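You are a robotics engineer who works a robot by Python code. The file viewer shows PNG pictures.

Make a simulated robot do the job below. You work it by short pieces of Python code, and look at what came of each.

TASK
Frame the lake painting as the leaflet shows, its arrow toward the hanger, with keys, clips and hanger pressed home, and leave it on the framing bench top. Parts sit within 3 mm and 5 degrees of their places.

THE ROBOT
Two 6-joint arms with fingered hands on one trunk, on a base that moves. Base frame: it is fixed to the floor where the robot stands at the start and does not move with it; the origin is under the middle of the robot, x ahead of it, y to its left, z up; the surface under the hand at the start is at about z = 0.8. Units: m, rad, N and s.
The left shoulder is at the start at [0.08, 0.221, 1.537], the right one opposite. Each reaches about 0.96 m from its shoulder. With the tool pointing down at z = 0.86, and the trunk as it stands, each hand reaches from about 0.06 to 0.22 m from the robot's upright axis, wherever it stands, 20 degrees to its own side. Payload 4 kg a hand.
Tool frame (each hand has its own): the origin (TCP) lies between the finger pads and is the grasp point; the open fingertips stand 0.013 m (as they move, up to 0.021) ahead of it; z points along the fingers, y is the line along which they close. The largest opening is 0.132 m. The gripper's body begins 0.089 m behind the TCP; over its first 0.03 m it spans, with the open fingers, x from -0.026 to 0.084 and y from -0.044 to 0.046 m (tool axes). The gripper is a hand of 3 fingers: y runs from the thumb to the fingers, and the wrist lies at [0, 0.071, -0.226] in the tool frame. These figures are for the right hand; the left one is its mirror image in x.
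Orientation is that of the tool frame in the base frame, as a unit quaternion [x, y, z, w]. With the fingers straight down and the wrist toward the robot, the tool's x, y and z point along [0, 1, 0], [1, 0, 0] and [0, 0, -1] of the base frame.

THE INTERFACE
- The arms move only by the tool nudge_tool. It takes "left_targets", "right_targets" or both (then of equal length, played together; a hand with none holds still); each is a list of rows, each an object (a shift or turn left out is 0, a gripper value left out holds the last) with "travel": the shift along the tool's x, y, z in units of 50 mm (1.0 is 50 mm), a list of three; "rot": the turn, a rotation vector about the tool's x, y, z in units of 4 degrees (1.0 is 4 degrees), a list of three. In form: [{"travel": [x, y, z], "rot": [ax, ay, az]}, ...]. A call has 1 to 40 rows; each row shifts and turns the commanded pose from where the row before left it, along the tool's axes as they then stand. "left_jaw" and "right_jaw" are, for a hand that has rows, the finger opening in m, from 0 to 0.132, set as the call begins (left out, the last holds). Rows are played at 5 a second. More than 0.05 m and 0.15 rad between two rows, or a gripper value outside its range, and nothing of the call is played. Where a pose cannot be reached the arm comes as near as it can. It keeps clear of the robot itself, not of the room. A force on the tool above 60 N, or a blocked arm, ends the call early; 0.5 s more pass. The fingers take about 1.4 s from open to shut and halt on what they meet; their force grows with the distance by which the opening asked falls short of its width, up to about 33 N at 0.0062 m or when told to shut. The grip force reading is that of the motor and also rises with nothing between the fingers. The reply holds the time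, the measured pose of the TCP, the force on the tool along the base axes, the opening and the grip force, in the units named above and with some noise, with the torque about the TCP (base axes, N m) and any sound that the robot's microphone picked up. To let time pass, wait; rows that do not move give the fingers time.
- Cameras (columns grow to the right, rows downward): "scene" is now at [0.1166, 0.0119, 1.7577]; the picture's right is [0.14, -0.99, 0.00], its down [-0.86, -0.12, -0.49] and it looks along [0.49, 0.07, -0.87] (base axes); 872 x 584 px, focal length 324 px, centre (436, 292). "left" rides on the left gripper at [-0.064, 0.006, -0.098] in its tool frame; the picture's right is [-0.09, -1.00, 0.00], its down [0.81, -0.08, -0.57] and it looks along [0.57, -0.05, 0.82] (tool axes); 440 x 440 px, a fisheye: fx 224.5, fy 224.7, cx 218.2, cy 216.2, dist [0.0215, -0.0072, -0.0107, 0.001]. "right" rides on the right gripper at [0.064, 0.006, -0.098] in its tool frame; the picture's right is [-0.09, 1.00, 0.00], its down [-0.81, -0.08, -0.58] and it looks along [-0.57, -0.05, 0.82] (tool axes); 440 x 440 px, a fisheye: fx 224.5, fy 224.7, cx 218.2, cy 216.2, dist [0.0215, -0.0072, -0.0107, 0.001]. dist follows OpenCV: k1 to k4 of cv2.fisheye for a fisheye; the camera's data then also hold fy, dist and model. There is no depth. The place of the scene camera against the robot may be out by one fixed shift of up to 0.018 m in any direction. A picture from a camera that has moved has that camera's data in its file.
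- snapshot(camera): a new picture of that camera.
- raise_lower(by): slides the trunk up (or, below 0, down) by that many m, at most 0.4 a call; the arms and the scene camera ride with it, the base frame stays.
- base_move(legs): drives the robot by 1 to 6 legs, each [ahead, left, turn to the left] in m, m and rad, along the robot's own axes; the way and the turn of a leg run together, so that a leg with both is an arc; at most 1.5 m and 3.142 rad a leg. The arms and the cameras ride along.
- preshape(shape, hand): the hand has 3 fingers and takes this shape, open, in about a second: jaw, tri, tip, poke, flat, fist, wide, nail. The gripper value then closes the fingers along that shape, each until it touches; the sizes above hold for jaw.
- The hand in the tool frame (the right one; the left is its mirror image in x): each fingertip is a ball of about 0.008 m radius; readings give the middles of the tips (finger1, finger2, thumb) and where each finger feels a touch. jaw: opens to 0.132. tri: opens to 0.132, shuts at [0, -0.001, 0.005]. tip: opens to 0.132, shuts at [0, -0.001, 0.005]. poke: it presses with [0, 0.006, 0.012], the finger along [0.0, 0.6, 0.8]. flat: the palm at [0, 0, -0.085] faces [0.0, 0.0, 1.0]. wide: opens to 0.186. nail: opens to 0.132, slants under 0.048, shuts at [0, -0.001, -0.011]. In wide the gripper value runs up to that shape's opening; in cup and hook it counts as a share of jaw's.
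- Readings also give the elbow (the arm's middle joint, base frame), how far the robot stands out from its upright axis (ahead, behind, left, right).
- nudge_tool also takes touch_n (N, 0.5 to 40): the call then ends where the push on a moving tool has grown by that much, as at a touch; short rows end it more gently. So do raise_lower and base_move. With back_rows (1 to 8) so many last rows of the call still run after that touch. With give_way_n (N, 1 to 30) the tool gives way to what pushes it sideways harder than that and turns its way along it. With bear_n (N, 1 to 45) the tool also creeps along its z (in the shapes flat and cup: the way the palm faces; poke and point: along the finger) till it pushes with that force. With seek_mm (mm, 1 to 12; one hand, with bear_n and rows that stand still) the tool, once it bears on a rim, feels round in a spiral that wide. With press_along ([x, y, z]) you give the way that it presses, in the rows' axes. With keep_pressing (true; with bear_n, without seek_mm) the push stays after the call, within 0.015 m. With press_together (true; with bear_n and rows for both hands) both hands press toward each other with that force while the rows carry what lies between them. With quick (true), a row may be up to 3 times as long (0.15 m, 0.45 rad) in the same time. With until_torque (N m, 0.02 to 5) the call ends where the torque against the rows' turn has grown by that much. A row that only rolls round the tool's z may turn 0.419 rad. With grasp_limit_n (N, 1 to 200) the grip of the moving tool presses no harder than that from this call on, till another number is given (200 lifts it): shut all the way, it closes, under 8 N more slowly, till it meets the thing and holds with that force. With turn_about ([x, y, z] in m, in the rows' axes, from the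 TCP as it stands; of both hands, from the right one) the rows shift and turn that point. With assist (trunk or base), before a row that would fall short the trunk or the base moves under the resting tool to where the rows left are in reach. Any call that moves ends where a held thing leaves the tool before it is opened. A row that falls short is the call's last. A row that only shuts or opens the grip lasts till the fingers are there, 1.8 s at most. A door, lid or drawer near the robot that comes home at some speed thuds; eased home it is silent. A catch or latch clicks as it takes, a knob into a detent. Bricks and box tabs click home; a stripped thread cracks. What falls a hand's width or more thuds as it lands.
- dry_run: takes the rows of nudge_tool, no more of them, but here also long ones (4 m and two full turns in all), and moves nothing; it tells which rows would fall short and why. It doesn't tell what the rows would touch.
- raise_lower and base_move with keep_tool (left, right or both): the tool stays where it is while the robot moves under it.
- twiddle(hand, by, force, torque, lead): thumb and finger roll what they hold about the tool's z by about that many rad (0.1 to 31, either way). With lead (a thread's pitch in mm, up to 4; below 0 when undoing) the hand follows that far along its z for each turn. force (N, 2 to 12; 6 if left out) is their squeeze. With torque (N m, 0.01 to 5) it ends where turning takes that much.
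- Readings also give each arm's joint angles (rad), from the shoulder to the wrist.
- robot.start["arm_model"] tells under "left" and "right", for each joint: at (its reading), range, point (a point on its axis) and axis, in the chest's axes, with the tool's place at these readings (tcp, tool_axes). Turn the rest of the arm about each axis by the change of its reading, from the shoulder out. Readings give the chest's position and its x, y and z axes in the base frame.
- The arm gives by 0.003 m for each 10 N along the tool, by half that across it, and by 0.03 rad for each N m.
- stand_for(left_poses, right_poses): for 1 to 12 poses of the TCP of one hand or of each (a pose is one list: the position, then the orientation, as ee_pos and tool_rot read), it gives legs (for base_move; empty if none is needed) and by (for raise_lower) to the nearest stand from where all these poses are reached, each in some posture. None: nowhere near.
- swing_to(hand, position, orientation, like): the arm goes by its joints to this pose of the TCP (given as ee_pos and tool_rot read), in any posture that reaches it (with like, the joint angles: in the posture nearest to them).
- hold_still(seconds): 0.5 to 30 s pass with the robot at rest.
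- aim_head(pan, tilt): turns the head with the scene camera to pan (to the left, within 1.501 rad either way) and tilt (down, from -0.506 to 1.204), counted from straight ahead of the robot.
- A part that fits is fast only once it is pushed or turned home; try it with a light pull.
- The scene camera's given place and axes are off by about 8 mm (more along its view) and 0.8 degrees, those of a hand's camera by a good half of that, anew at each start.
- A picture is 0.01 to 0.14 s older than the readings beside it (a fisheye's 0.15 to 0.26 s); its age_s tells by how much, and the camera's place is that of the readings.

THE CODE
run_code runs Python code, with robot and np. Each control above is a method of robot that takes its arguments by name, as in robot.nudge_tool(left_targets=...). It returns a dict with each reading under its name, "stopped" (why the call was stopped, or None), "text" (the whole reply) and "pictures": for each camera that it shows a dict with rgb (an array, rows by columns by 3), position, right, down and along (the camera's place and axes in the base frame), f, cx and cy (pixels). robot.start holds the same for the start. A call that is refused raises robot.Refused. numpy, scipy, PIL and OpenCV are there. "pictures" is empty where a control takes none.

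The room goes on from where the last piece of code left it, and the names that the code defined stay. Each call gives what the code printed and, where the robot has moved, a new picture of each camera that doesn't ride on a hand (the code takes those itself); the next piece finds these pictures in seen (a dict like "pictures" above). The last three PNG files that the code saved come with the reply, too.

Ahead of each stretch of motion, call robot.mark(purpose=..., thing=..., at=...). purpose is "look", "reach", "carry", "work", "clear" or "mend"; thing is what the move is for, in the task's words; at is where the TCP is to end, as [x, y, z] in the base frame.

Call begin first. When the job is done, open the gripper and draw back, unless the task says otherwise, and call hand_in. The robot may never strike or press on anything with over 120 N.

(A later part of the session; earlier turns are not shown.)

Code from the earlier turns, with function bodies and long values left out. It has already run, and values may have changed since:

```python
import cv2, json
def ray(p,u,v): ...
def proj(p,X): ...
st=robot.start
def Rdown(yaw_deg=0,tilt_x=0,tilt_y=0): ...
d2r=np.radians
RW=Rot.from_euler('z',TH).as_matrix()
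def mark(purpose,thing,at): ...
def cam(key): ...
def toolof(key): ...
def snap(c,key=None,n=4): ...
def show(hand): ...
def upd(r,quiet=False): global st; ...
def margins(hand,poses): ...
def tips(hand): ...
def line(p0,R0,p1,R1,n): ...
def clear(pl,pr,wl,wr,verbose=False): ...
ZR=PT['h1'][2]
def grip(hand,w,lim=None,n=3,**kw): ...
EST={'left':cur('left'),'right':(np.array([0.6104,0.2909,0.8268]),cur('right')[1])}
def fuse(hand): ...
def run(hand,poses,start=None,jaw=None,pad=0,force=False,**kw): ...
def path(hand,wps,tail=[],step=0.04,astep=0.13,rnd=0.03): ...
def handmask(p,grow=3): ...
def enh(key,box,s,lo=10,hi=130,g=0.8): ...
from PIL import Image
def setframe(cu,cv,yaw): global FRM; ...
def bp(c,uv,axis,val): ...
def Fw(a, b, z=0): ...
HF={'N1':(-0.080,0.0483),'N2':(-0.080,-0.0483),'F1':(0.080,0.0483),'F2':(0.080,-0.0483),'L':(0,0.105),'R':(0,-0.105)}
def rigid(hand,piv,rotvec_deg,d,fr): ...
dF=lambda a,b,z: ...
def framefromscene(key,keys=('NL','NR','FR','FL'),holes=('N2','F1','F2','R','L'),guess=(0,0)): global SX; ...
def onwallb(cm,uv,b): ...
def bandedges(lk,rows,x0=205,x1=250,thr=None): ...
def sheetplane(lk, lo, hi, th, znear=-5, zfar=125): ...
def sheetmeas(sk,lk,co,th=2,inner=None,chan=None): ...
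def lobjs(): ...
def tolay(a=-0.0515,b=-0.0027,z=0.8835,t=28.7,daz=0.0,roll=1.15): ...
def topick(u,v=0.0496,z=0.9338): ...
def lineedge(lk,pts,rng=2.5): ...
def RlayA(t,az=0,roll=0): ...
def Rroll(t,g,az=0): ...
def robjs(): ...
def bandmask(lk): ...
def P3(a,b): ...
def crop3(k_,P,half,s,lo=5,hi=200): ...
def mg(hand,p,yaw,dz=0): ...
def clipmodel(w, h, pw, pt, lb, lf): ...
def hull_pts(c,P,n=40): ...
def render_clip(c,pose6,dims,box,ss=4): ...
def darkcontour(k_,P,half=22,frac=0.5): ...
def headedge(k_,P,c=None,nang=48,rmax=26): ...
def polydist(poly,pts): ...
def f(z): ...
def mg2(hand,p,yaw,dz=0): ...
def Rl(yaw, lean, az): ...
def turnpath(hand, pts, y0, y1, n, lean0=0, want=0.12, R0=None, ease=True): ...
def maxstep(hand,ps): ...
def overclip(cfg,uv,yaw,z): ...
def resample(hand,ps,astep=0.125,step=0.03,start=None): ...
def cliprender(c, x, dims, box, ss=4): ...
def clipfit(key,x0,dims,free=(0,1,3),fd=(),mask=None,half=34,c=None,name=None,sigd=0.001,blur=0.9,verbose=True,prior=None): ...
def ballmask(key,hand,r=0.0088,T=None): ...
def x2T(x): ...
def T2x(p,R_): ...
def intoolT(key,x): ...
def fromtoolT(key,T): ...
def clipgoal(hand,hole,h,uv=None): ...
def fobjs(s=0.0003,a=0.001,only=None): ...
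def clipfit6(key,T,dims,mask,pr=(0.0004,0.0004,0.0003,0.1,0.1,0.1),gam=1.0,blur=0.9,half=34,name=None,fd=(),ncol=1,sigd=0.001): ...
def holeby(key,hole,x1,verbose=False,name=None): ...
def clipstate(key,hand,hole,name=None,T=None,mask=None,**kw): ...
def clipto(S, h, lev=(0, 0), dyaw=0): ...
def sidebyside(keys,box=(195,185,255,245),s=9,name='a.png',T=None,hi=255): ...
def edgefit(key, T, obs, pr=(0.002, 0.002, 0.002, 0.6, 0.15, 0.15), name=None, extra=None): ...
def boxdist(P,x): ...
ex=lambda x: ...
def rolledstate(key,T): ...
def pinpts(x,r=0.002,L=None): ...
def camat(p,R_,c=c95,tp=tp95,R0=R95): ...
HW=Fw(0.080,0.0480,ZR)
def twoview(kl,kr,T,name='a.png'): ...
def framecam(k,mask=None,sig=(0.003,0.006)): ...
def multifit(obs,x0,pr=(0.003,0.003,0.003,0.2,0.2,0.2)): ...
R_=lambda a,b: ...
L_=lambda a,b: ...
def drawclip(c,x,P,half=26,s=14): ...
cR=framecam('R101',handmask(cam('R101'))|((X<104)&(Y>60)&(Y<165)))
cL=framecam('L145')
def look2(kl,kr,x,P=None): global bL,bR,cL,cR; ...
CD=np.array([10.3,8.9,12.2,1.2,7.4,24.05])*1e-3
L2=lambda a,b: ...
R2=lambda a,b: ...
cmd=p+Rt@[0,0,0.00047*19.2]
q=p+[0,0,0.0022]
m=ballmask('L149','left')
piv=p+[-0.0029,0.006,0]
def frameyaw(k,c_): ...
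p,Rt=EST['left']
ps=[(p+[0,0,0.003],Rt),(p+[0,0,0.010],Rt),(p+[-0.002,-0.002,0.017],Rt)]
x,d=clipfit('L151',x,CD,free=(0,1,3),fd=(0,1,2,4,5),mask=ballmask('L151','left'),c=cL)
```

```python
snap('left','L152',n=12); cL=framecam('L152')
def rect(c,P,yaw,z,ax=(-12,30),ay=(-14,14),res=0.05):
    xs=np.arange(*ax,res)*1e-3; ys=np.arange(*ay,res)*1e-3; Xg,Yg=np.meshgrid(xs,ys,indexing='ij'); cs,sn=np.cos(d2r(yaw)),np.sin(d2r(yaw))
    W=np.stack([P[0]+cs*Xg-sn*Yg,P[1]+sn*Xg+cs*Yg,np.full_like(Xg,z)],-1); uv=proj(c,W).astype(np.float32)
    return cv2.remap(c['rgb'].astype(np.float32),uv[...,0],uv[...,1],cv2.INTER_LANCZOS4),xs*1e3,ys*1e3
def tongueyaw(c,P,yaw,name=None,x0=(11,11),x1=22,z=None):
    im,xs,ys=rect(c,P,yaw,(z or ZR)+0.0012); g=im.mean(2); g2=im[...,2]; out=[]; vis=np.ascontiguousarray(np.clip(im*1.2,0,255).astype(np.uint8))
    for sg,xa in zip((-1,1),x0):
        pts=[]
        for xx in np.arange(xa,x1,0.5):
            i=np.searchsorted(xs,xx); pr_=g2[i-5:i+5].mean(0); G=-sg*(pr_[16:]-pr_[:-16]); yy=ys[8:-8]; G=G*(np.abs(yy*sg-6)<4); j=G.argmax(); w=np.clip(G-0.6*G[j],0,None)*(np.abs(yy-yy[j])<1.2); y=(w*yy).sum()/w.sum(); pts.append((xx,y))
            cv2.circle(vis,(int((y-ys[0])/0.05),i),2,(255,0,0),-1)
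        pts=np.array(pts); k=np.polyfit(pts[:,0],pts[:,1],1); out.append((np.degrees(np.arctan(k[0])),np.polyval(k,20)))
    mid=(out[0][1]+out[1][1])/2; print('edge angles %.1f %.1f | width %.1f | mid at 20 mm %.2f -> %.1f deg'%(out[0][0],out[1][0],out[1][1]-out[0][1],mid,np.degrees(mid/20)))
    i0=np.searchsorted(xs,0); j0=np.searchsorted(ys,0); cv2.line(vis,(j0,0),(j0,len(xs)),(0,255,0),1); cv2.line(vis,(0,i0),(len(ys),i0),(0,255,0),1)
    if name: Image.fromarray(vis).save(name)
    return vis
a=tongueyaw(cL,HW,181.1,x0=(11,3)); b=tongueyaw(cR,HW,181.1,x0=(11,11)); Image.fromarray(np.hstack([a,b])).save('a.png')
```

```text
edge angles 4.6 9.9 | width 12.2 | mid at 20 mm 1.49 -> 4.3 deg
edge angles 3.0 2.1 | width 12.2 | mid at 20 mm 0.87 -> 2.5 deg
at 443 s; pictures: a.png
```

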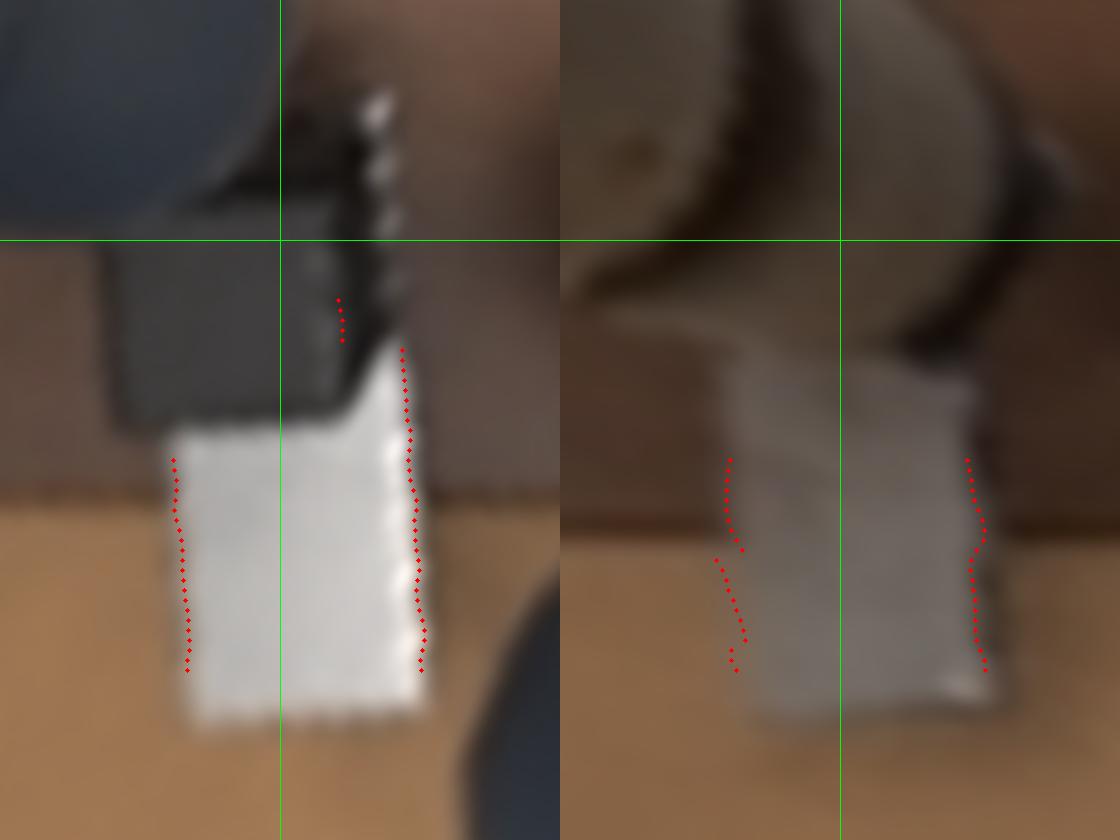

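```python
setframe(0.5790,0.3145,1.15); ZS=0.8207
HF.update({'N1':(-0.08,0.048),'N2':(-0.08,-0.048),'F1':(0.08,0.048),'F2':(0.08,-0.048)})
g,Rg=overclip('right_near',(0.5606,0.0352),-116.3,0.874)
pr,Rr=EST['right']
ps=path('right',[((0.552,0.2,0.876),Rdown(-113,8)),(g,Rg)],step=0.04)
print(margins('right',ps),maxstep('right',ps)); clear([EST['left']]*len(ps),ps,0.02,0.028); clear([EST['left']],[(g,Rg)],0.02,0.132)
mark('reach','clip',g); run('right',ps)
r=upd(robot.preshape(shape='nail',hand='right')); show('right'); print(tips('right'))
snap('right','R108'); Image.fromarray(enh('R108',(0,0,440,440),2.4,0,220,0.8)).save('a.png')
```

```text
(0.681, 0.12) (0.072, np.float64(0.034))
clear: arms 0.052 sheetsL 0.158 sheetsR 0.016 leaflet 0.069 lowL 0.844 lowR 0.850
clear: arms 0.179 sheetsL 0.158 sheetsR 0.016 leaflet 0.052 lowL 0.844 lowR 0.858
t 444.5 stopped None rows 7 margin 0.681
right pos [0.5554 0.0365 0.8748] yaw -116.41 z [-0.0148 -0.029  -0.9995] F [ 0.2 -0.2  0.2] T [ 0.03 -0.01  0.01] w 0.0274 g 0.1 q [ 0.   -0.2   1.81  0.61 -1.33  1.96]
   fused [0.5546 0.0364 0.8746] err mm [-0.6 -1.4  0.6] deg [ 0.18 -0.04 -0.04]
t 445.4 stopped None
right pos [0.555  0.037  0.8754] yaw -116.18 z [-0.0173 -0.0304 -0.9994] F [0.4 0.3 1. ] T [ 0.01 -0.01 -0.01] w 0.1304 g 0.1 q [-0.   -0.19  1.81  0.6  -1.33  1.97]
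[[ 0.0121  0.0713  0.0064]
 [-0.0118  0.0707  0.0061]
 [ 0.0004 -0.0743  0.0058]]
at 445 s; pictures: scene, a.png
```

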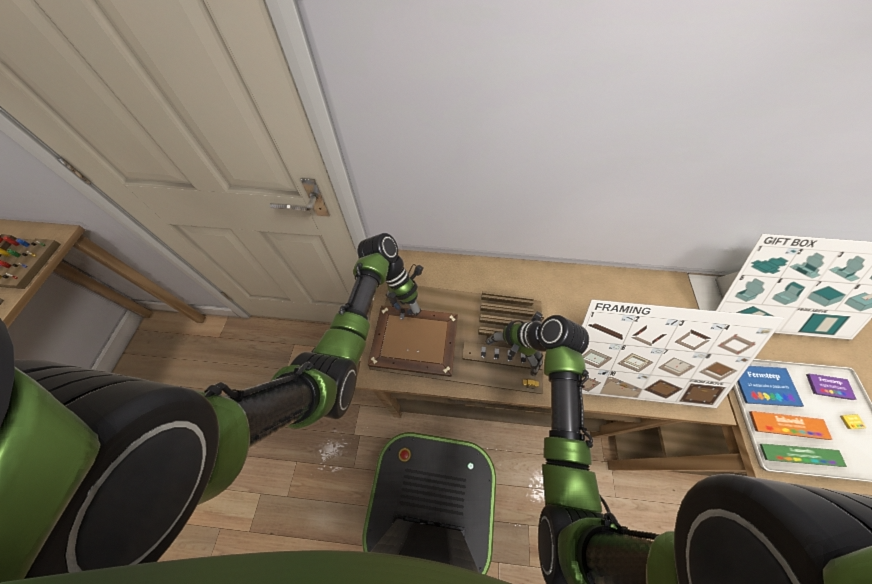

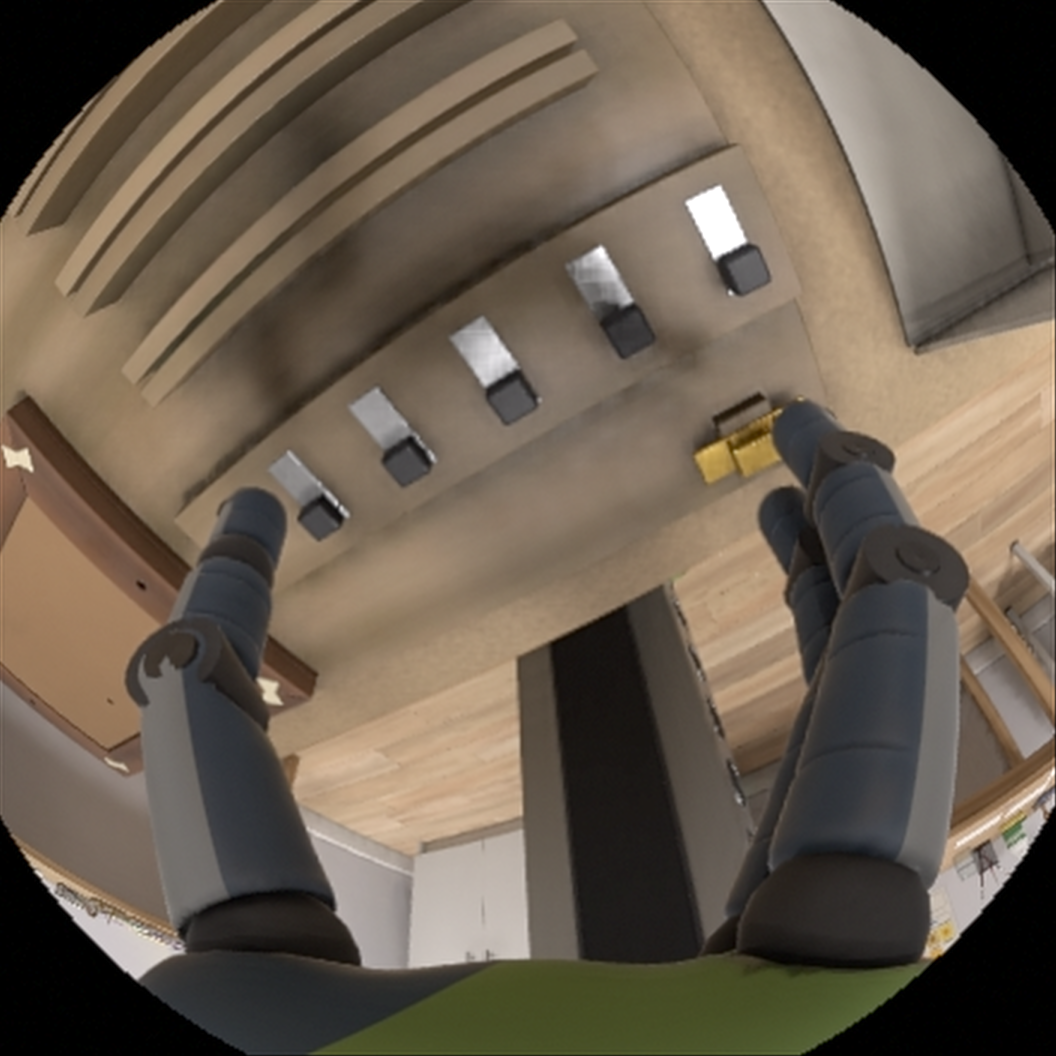

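```python
CD=np.array([10.6,8.9,12.0,1.2,7.2,24.0])*1e-3
CLR={}
for i in range(1,6):
    x,d=clipfit('R108',[0.5606,0.1495-0.0381*i,ZS,0,0,0],CD,free=(0,1,3),half=28,name='b.png' if i==3 else None); CLR[i]=x
tp,Rt=toolof('R108'); off=EST['right'][0]-tp; print(off)
g,Rg=overclip('right_near',CLR[3][:2]+off[:2],-116.3,0.850)
mark('reach','clip',g); run('right',line(*EST['right'],g,Rg,4),jaw=0.02,pad=4); print(tips('right'))
snap('right','R109',n=6); Image.fromarray(enh('R109',(70,110,370,330),4,0,220,0.7)).save('a.png')
```

```text
R108 clip [0.5627 0.1114 0.8207] ypr [-0.  0.  0.] dims [10.6  8.9 12.   1.2  7.2 24. ] cost 187.1
R108 clip [0.5627 0.0732 0.8207] ypr [0.4 0.  0. ] dims [10.6  8.9 12.   1.2  7.2 24. ] cost 189.1
R108 clip [0.5628 0.0345 0.8207] ypr [2. 0. 0.] dims [10.6  8.9 12.   1.2  7.2 24. ] cost 412.7
R108 clip [ 0.5623 -0.004   0.8207] ypr [2.6 0.  0. ] dims [10.6  8.9 12.   1.2  7.2 24. ] cost 276.6
R108 clip [ 0.5627 -0.0418  0.8207] ypr [-0.5  0.   0. ] dims [10.6  8.9 12.   1.2  7.2 24. ] cost 490.1
[-0.0002 -0.0001 -0.0001]
t 447.6 stopped None rows 8 margin 0.694
right pos [0.5565 0.0381 0.8502] yaw -116.18 z [-0.0173 -0.0304 -0.9994] F [ 0.5  0.  -0.3] T [-0.02 -0.01  0.02] w 0.02 g 0.0 q [-0.   -0.18  1.73  0.62 -1.27  1.93]
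   fused [0.5564 0.0366 0.8498] err mm [-0.8 -0.3 -0.2] deg [0.02 0.11 0.09]
[[ 0.0123  0.0174 -0.0104]
 [-0.0116  0.0181 -0.0123]
 [-0.0001 -0.0184 -0.0138]]
at 448 s; pictures: scene, b.png, a.png
```

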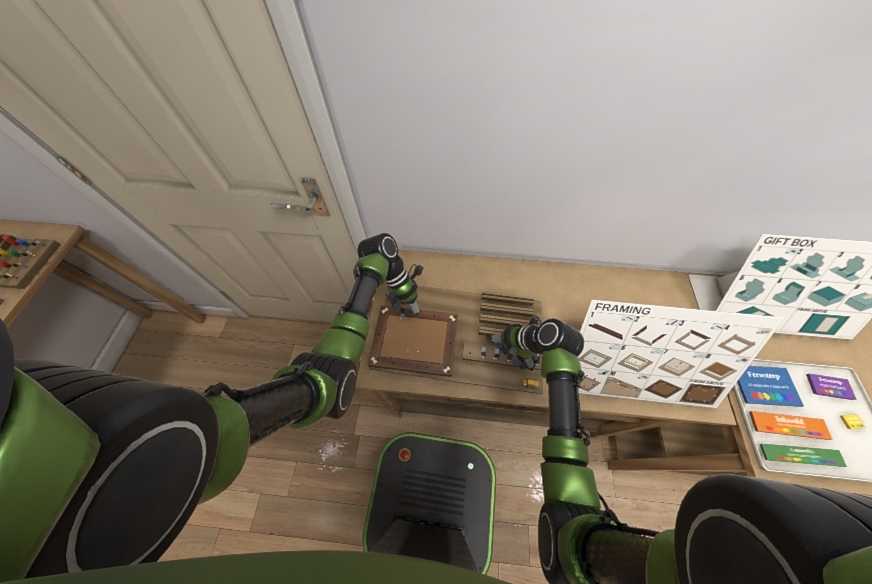

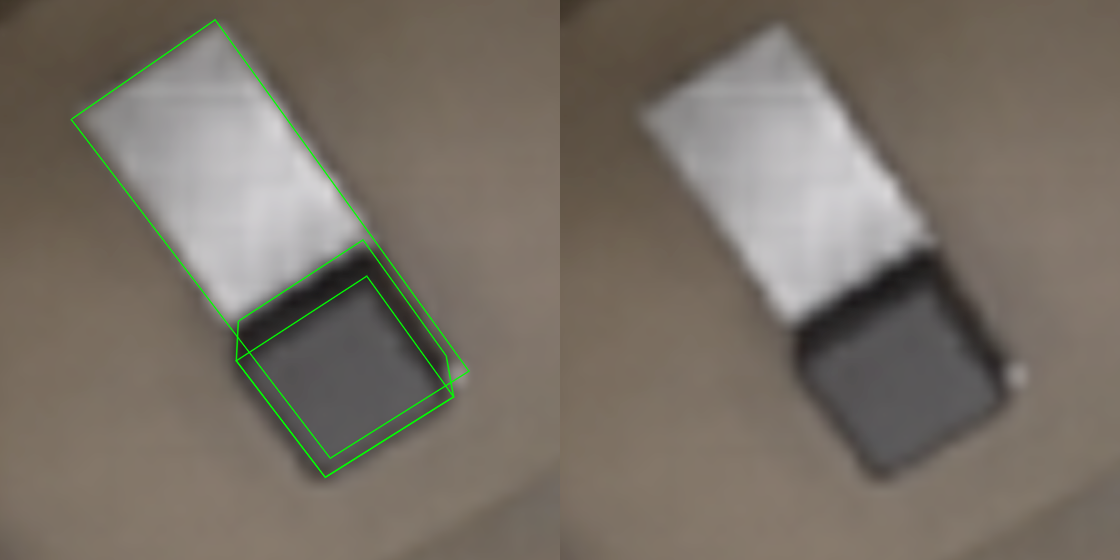

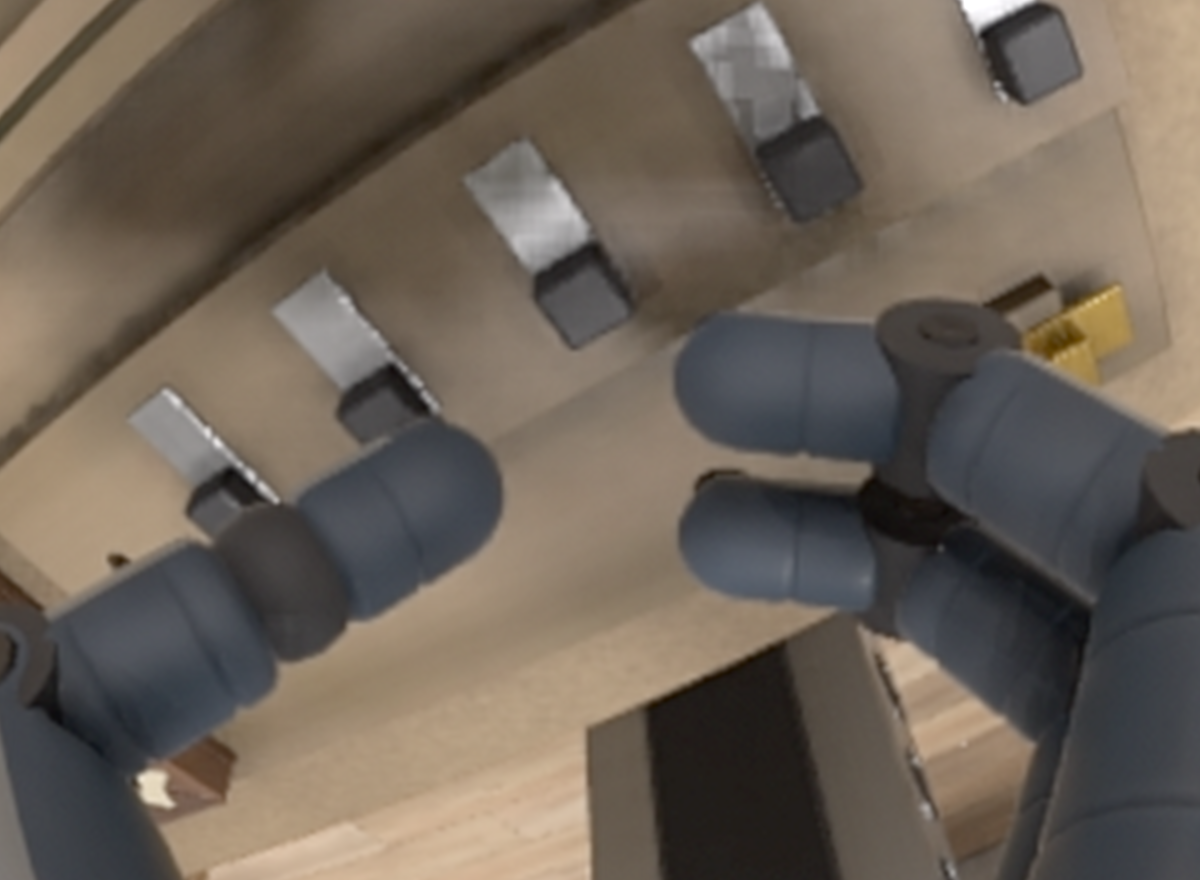

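```python
def intoolx(key,uv,xv):
    tp,Rt=toolof(key); p=cam(key); o=Rt.T@(p['position']-tp); d=Rt.T@ray(p,*uv); return (o+d*(xv-o[0])/d[0])*1e3
for xc in(0.020,0.0215,0.023):
    a=intoolx('R109',(70+948/4,110+328/4),xc); b=intoolx('R96',(712/2.4,442/2.4),xc)
    print(xc,a.round(1),b.round(1))
print('ball nail',intoolx('R109',(70+745/4,110+383/4),0.012).round(1),'ball tip',intoolx('R96',(620/2.4,447/2.4),0.012).round(1))
print('f2',intoolx('R109',(70+741/4,110+538/4),-0.012).round(1),'thumb',intoolx('R109',(70+440/4,110+487/4),0.0).round(1))
for xn in(-0.008,-0.007,-0.006): print('nail',intoolx('R109',(70+700/4,110+480/4),xn).round(1),intoolx('R109',(70+740/4,110+473/4),xn).round(1))
Image.fromarray(enh('R109',(160,175,310,280),8,0,200,0.6)).save('a.png')
c=snap('left','L153',n=6); uv=proj(c,EST['right'][0]); print(uv)
c=snap('scene','S62',n=6); uv=proj(c,EST['right'][0]); Image.fromarray(enh('S62',(uv[0]-40,uv[1]-40,uv[0]+40,uv[1]+30),12,0,230,0.8)).save('b.png')
```

```text
0.02 [ 20.   37.9 -19.3] [ 20.   35.7 -11.8]
0.0215 [ 21.5  36.8 -21.9] [ 21.5  34.7 -14.6]
0.023 [ 23.   35.7 -24.5] [ 23.   33.6 -17.5]
ball nail [ 12.   17.  -14.3] ball tip [12.  20.9  3.9]
f2 [-12.   16.8 -13.1] thumb [  0.  -19.5 -13.1]
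nail [-8.  12.4 -5.6] [-8.  17.8 -4.8]
nail [-7.  12.3 -6.8] [-7.  17.6 -6.1]
nail [-6.  12.2 -8.1] [-6.  17.4 -7.3]
[507.1075 179.7276]
at 448 s; pictures: a.png, b.png
```

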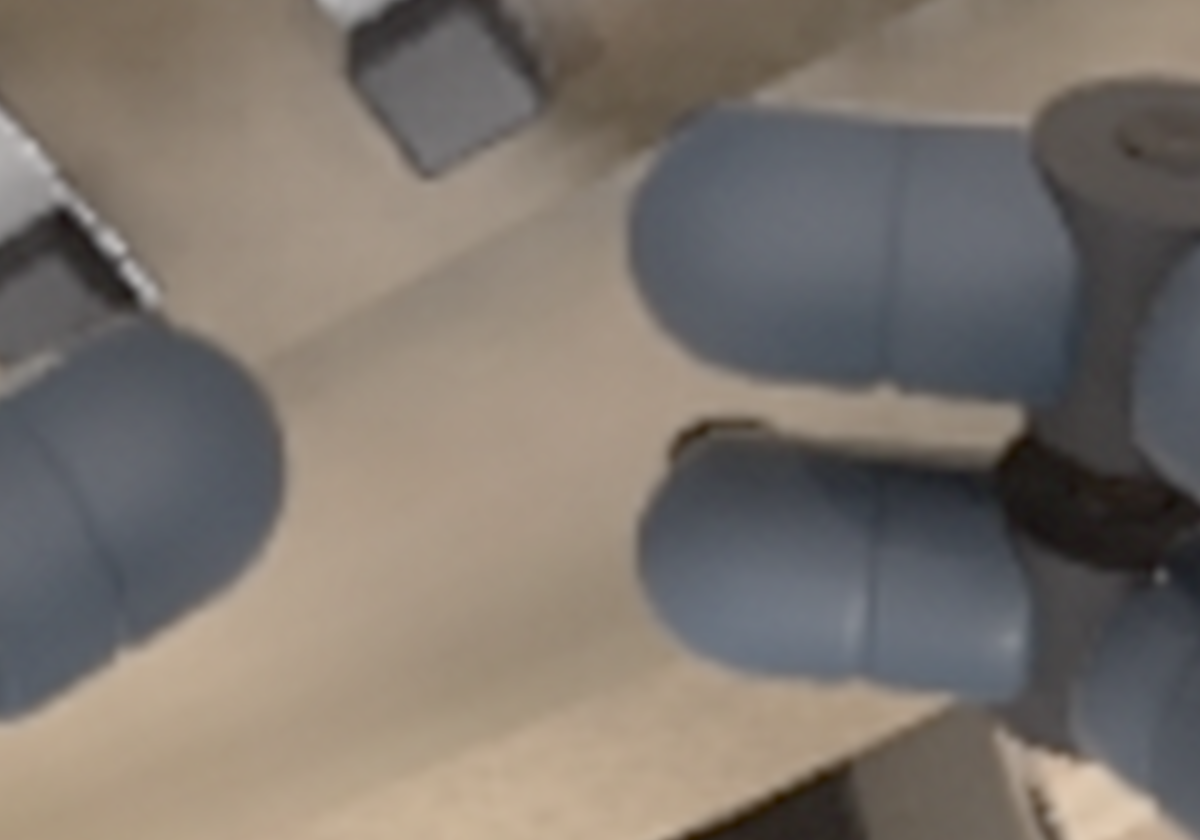

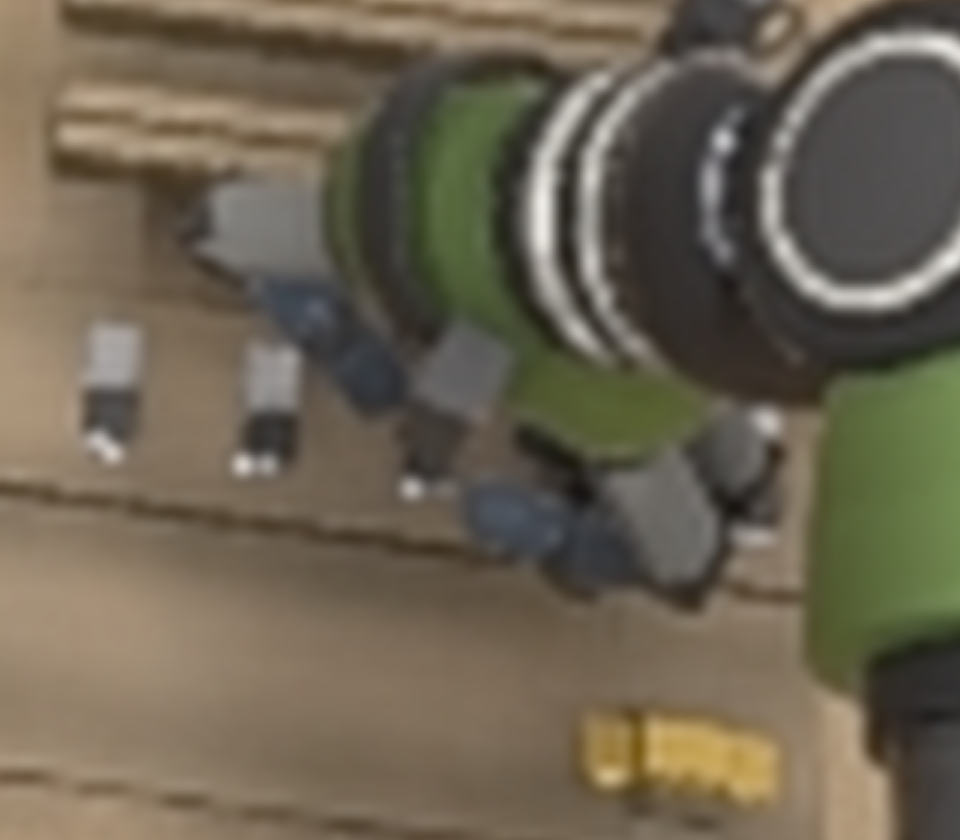

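```python
m=ballmask('R109','right'); x,d=clipfit('R109',CLR[3],CD,free=(0,1,3),half=28,mask=m)
for i in (2,4): clipfit('R109',CLR[i],CD,free=(0,1,3),half=28,mask=m)
tp,Rt=toolof('R109'); p,Re=EST['right']; off=p-tp; print(off)
mark('reach','clip',p+[0,0,0.008]); run('right',[(p+[0,0,0.008],Re)])
r=upd(robot.preshape(shape='tip',hand='right'))
g,Rg=overclip('right_near',x[:2]+off[:2],-116.3+np.degrees(x[3]),ZS+0.0147+0.003)
p,Re=EST['right']; a=g*[1,1,0]+[0,0,p[2]]
ps=[((p+a)/2,Rg),(a,Rg),(a,Rg),(a-[0,0,0.002],Rg),(a-[0,0,0.005],Rg),(g+[0,0,0.009],Rg),(g+[0,0,0.004],Rg),(g,Rg)]
mark('reach','clip',g); run('right',ps,jaw=0.017,pad=3); print(tips('right'))
snap('right','R110'); m=ballmask('R110','right')
x,d=clipfit('R110',x,CD,free=(0,1,3),mask=m,name='a.png')
tp,Rt=toolof('R110'); print(tp,(Rt.T@(x[:3]+[0,0,0.008]-tp)*1e3).round(2))
```

```text
R109 clip [0.5624 0.033  0.8207] ypr [0.2 0.  0. ] dims [10.6  8.9 12.   1.2  7.2 24. ] cost 509.4
R109 clip [0.562  0.0715 0.8207] ypr [0.5 0.  0. ] dims [10.6  8.9 12.   1.2  7.2 24. ] cost 242.8
R109 clip [ 0.5617 -0.0052  0.8207] ypr [1.4 0.  0. ] dims [10.6  8.9 12.   1.2  7.2 24. ] cost 294.5
[0.0007 0.0017 0.0006]
t 448.2 stopped None rows 1 margin 0.715
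right pos [0.5579 0.0383 0.8578] yaw -116.18 z [-0.0173 -0.0304 -0.9994] F [ 0.6 -0.4  0.2] T [0. 0. 0.] w 0.0195 g 0.1 q [-0.   -0.18  1.75  0.61 -1.29  1.94]
   fused [0.557  0.0377 0.8575] err mm [-0.1  0.8 -0.4] deg [-0.01  0.01 -0.02]
t 449.1 stopped None
t 451.6 stopped None rows 11 margin 0.716
right pos [0.558  0.0387 0.8394] yaw -116.18 z [-0.0173 -0.0304 -0.9994] F [-0.2 -0.3 -0.9] T [0.03 0.01 0.04] w 0.0163 g 0.0 q [-0.01 -0.18  1.69  0.62 -1.25  1.91]
   fused [0.5574 0.0381 0.839 ] err mm [-0.3  0.7  0.6] deg [-0.03  0.13 -0.11]
[[ 0.0126  0.0156  0.005 ]
 [-0.0121  0.0155  0.0056]
 [-0.0003 -0.0162  0.0032]]
R110 clip [0.5611 0.0345 0.8207] ypr [-4.5  0.   0. ] dims [10.6  8.9 12.   1.2  7.2 24. ] cost 420.1
[0.5567 0.0375 0.8386] [5.3  0.4  9.96]
at 452 s; pictures: scene, a.png
```

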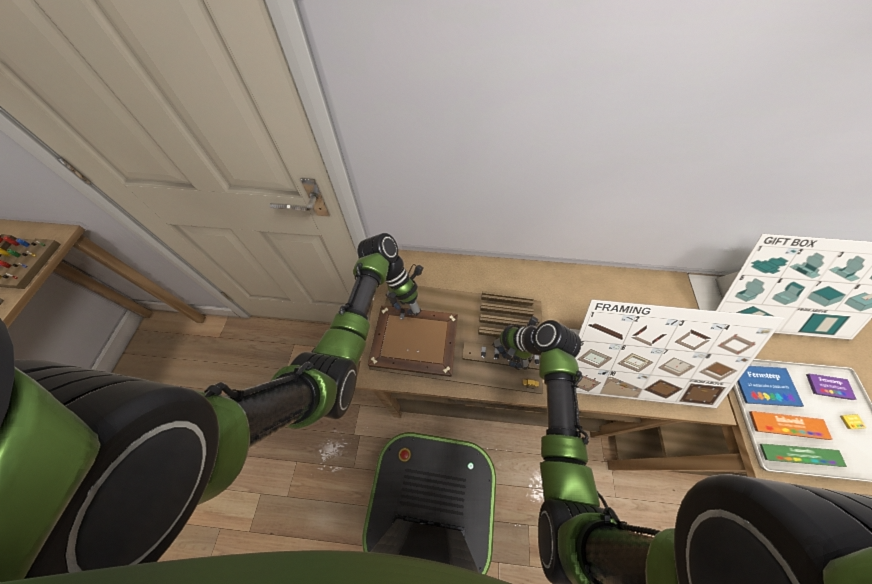

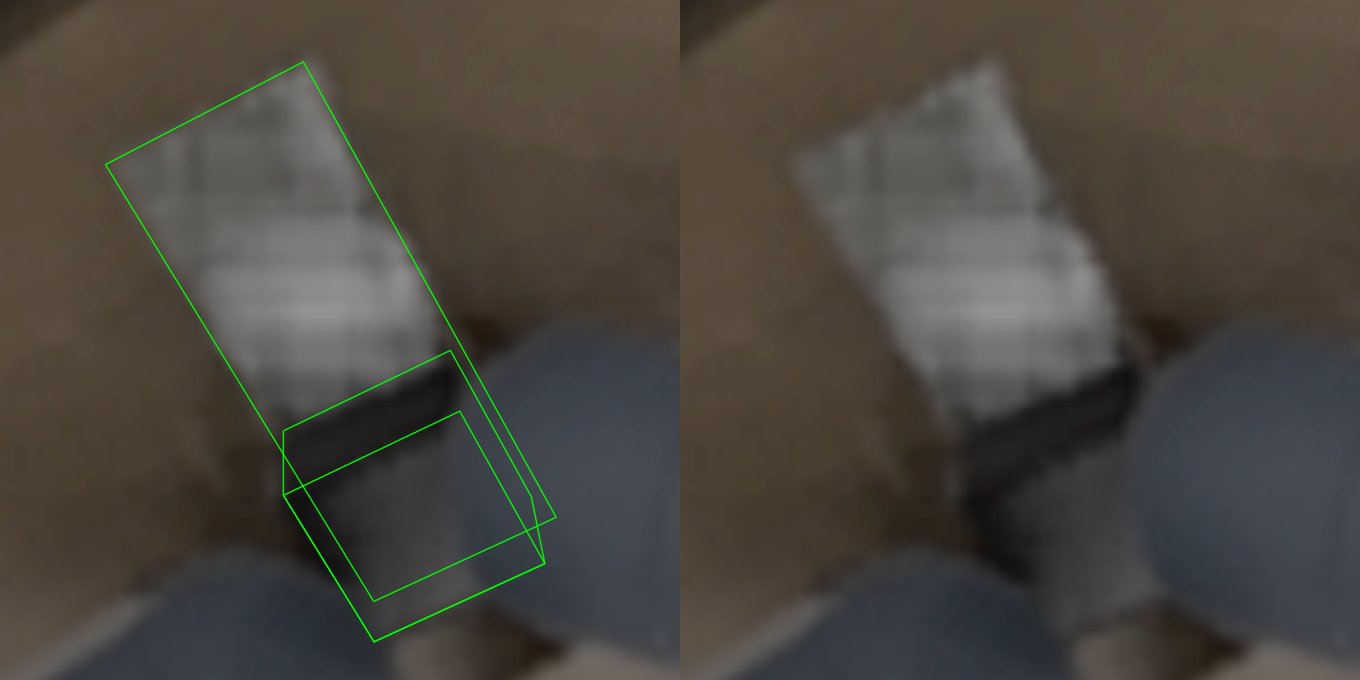

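```python
Image.fromarray(enh('R110',(90,70,370,290),4.5,0,200,0.7)).save('b.png')
for i in (2,4): clipfit('R110',CLR[i],CD,free=(0,1,3),half=30,mask=m|handmask(cam('R110')))
x2,d2=clipfit('R110',x,CD,free=(0,1,3),fd=(0,1,2,5),mask=m,name='a.png')
print((Rt.T@(x2[:3]+[0,0,0.008]-tp)*1e3).round(2))
for k in ('R108','R109'):
    for i in (1,2,3,4): clipfit(k,CLR[i]+[0,-0.001*(k=='R109'),0,0,0,0],CD,free=(0,1,3),fd=(0,1,2,5),half=28,mask=handmask(cam(k)) if k=='R108' else ballmask('R109','right',T=np.array([[0.0123,0.0174,-0.0124],[-0.0116,0.0181,-0.0123],[0,-0.0184,-0.0138]])))
```

```text
R110 clip [0.561  0.0723 0.8207] ypr [1.4 0.  0. ] dims [10.6  8.9 12.   1.2  7.2 24. ] cost 105.6
R110 clip [ 0.5614 -0.0042  0.8207] ypr [0.6 0.  0. ] dims [10.6  8.9 12.   1.2  7.2 24. ] cost 325.8
R110 clip [0.5611 0.0349 0.8207] ypr [-6.4  0.   0. ] dims [11.58 11.2  11.26  1.2   7.2  23.62] cost 385.9
[ 5.1  -0.02  9.94]
R108 clip [0.5622 0.1121 0.8207] ypr [1. 0. 0.] dims [11.46  7.2  13.85  1.2   7.2  23.83] cost 169.4
R108 clip [0.5627 0.0732 0.8207] ypr [0.2 0.  0. ] dims [10.83  8.67 10.9   1.2   7.2  23.3 ] cost 56.5
R108 clip [0.563  0.0347 0.8207] ypr [0.8 0.  0. ] dims [11.56  8.96 10.44  1.2   7.2  23.  ] cost 21.7
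R108 clip [ 0.5624 -0.0038  0.8207] ypr [0.6 0.  0. ] dims [11.28  8.34 10.7   1.2   7.2  23.18] cost 123.4
R109 clip [0.5625 0.1093 0.8207] ypr [1.6 0.  0. ] dims [10.    8.23 12.36  1.2   7.2  22.66] cost 261.7
R109 clip [0.5624 0.0713 0.8207] ypr [0.8 0.  0. ] dims [10.46  9.43 11.2   1.2   7.2  22.89] cost 185.6
R109 clip [0.5623 0.0328 0.8207] ypr [2. 0. 0.] dims [11.47 11.58 10.92  1.2   7.2  23.58] cost 362.2
R109 clip [ 0.5619 -0.0051  0.8207] ypr [1.1 0.  0. ] dims [10.88  9.19 11.93  1.2   7.2  23.65] cost 286.6
at 452 s; pictures: b.png, a.png
```

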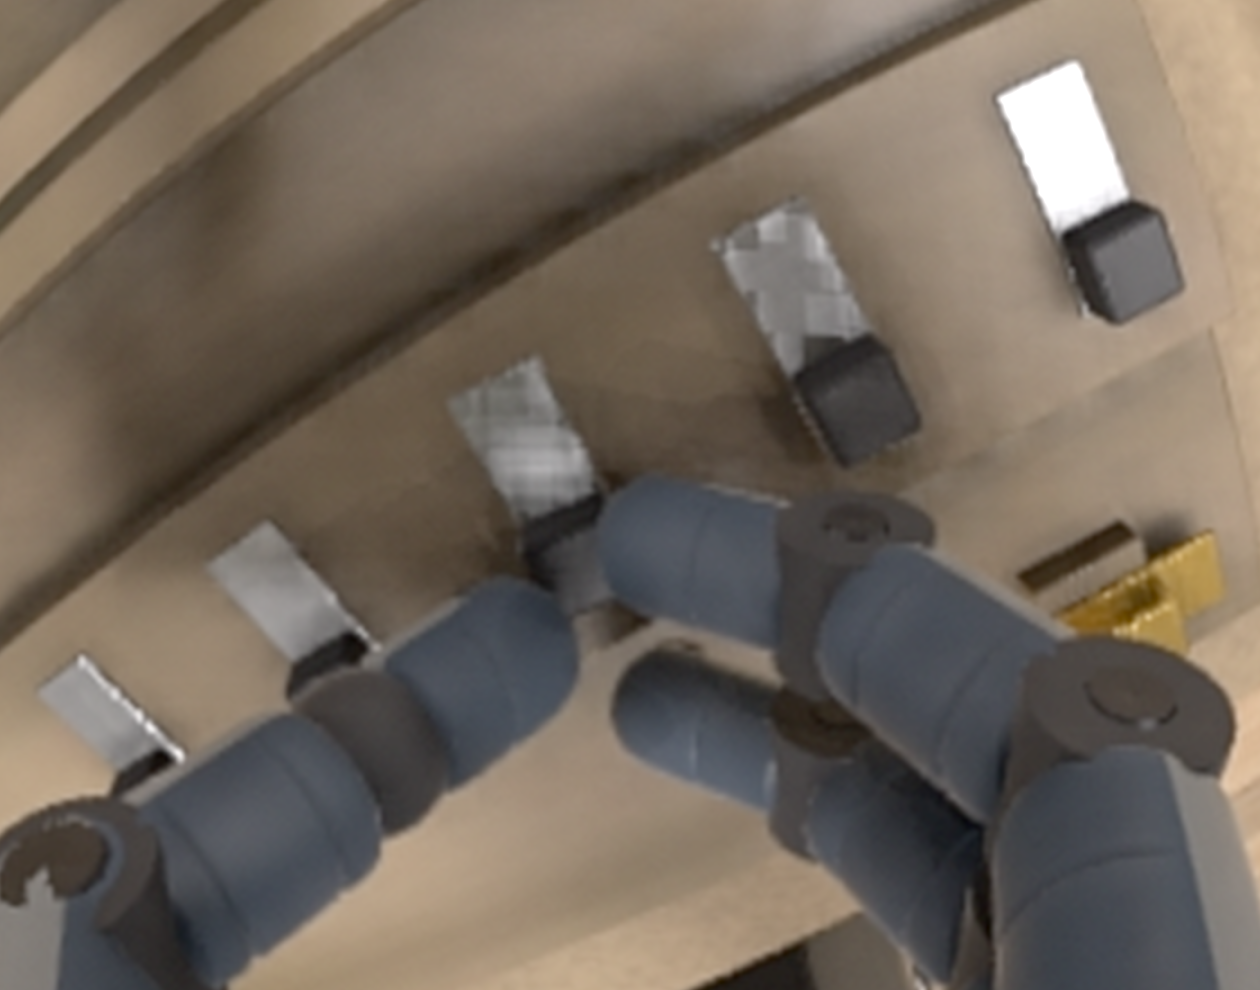

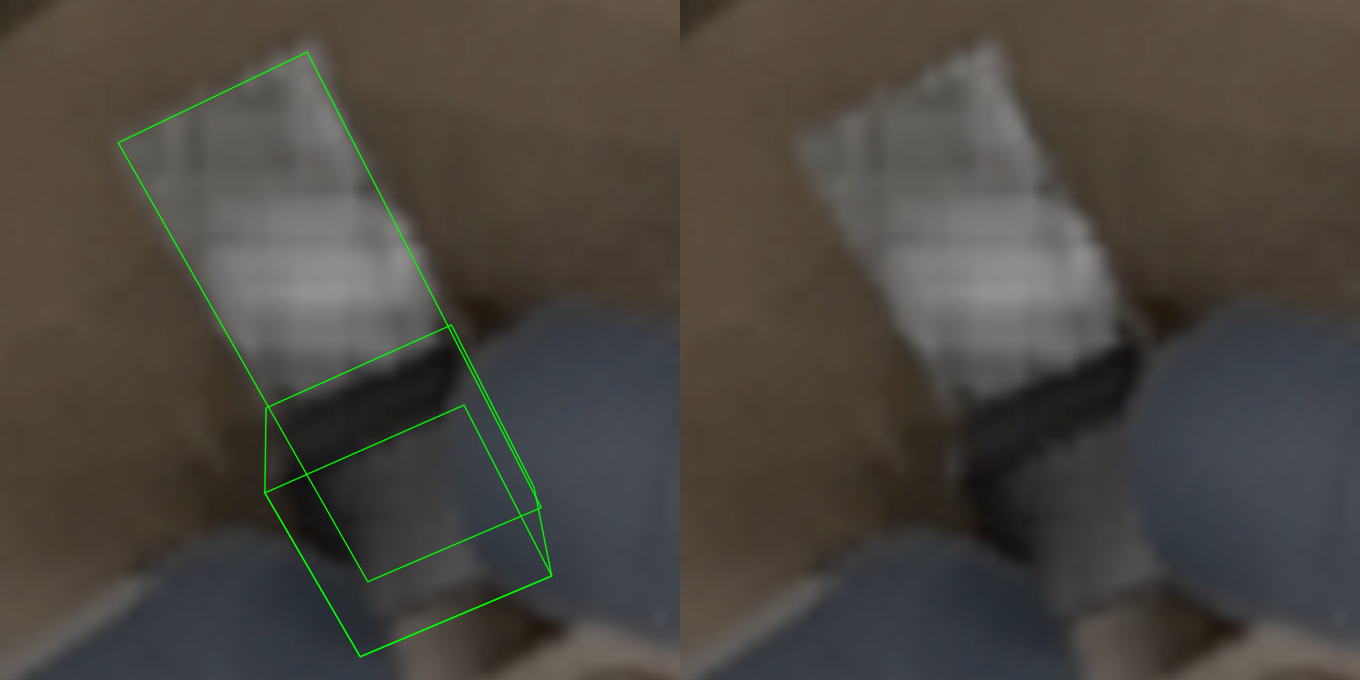

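```python
p,Rt=EST['right']; p=fuse('right')[0]; q=p+Rt@[-0.0010,0.0006,0]; q[2]=p[2]-0.002
mark('reach','clip',q-[0,0,0.002]); r=run('right',[(q,Rt)]*5,bear_n=2)
snap('right','R111'); TB=tips('right')
r=grip('right',0.004,n=4)
snap('right','R112')
sidebyside(['R111','R112'],box=(180,140,260,235),s=9)
```

```text
t 452.9 stopped None rows 5 margin 0.767
  | right_touch: [-, -, [0.001, -0.0179, 0.014]]
right pos [0.556  0.04   0.8353] yaw -116.18 z [-0.0173 -0.0304 -0.9994] F [-0.4  0.   2.3] T [ 0.02 -0.    0.03] w 0.0174 g 0.1 q [-0.01 -0.18  1.68  0.62 -1.23  1.9 ]
   fused [0.5554 0.0393 0.8349] err mm [-0.8  1.3 -2.1] deg [ 0.06 -0.06  0.01]
t 454.9 stopped None
  | right_touch: [[0.0085, 0.0076, 0.0052], -, [0.0021, -0.0032, 0.0032]]
right pos [0.5554 0.039  0.8343] yaw -116.29 z [-0.0198 -0.0317 -0.9993] F [ 0.5 -0.2  0.4] T [-0.01  0.01 -0.02] w 0.0051 g 11.4 q [-0.01 -0.18  1.68  0.62 -1.23  1.9 ]
   tips [[0.0124, 0.0118, 0.0049], [-0.0122, 0.0012, 0.0016], [0.0002, -0.0079, 0.0024]]
at 455 s; pictures: scene, a.png
```

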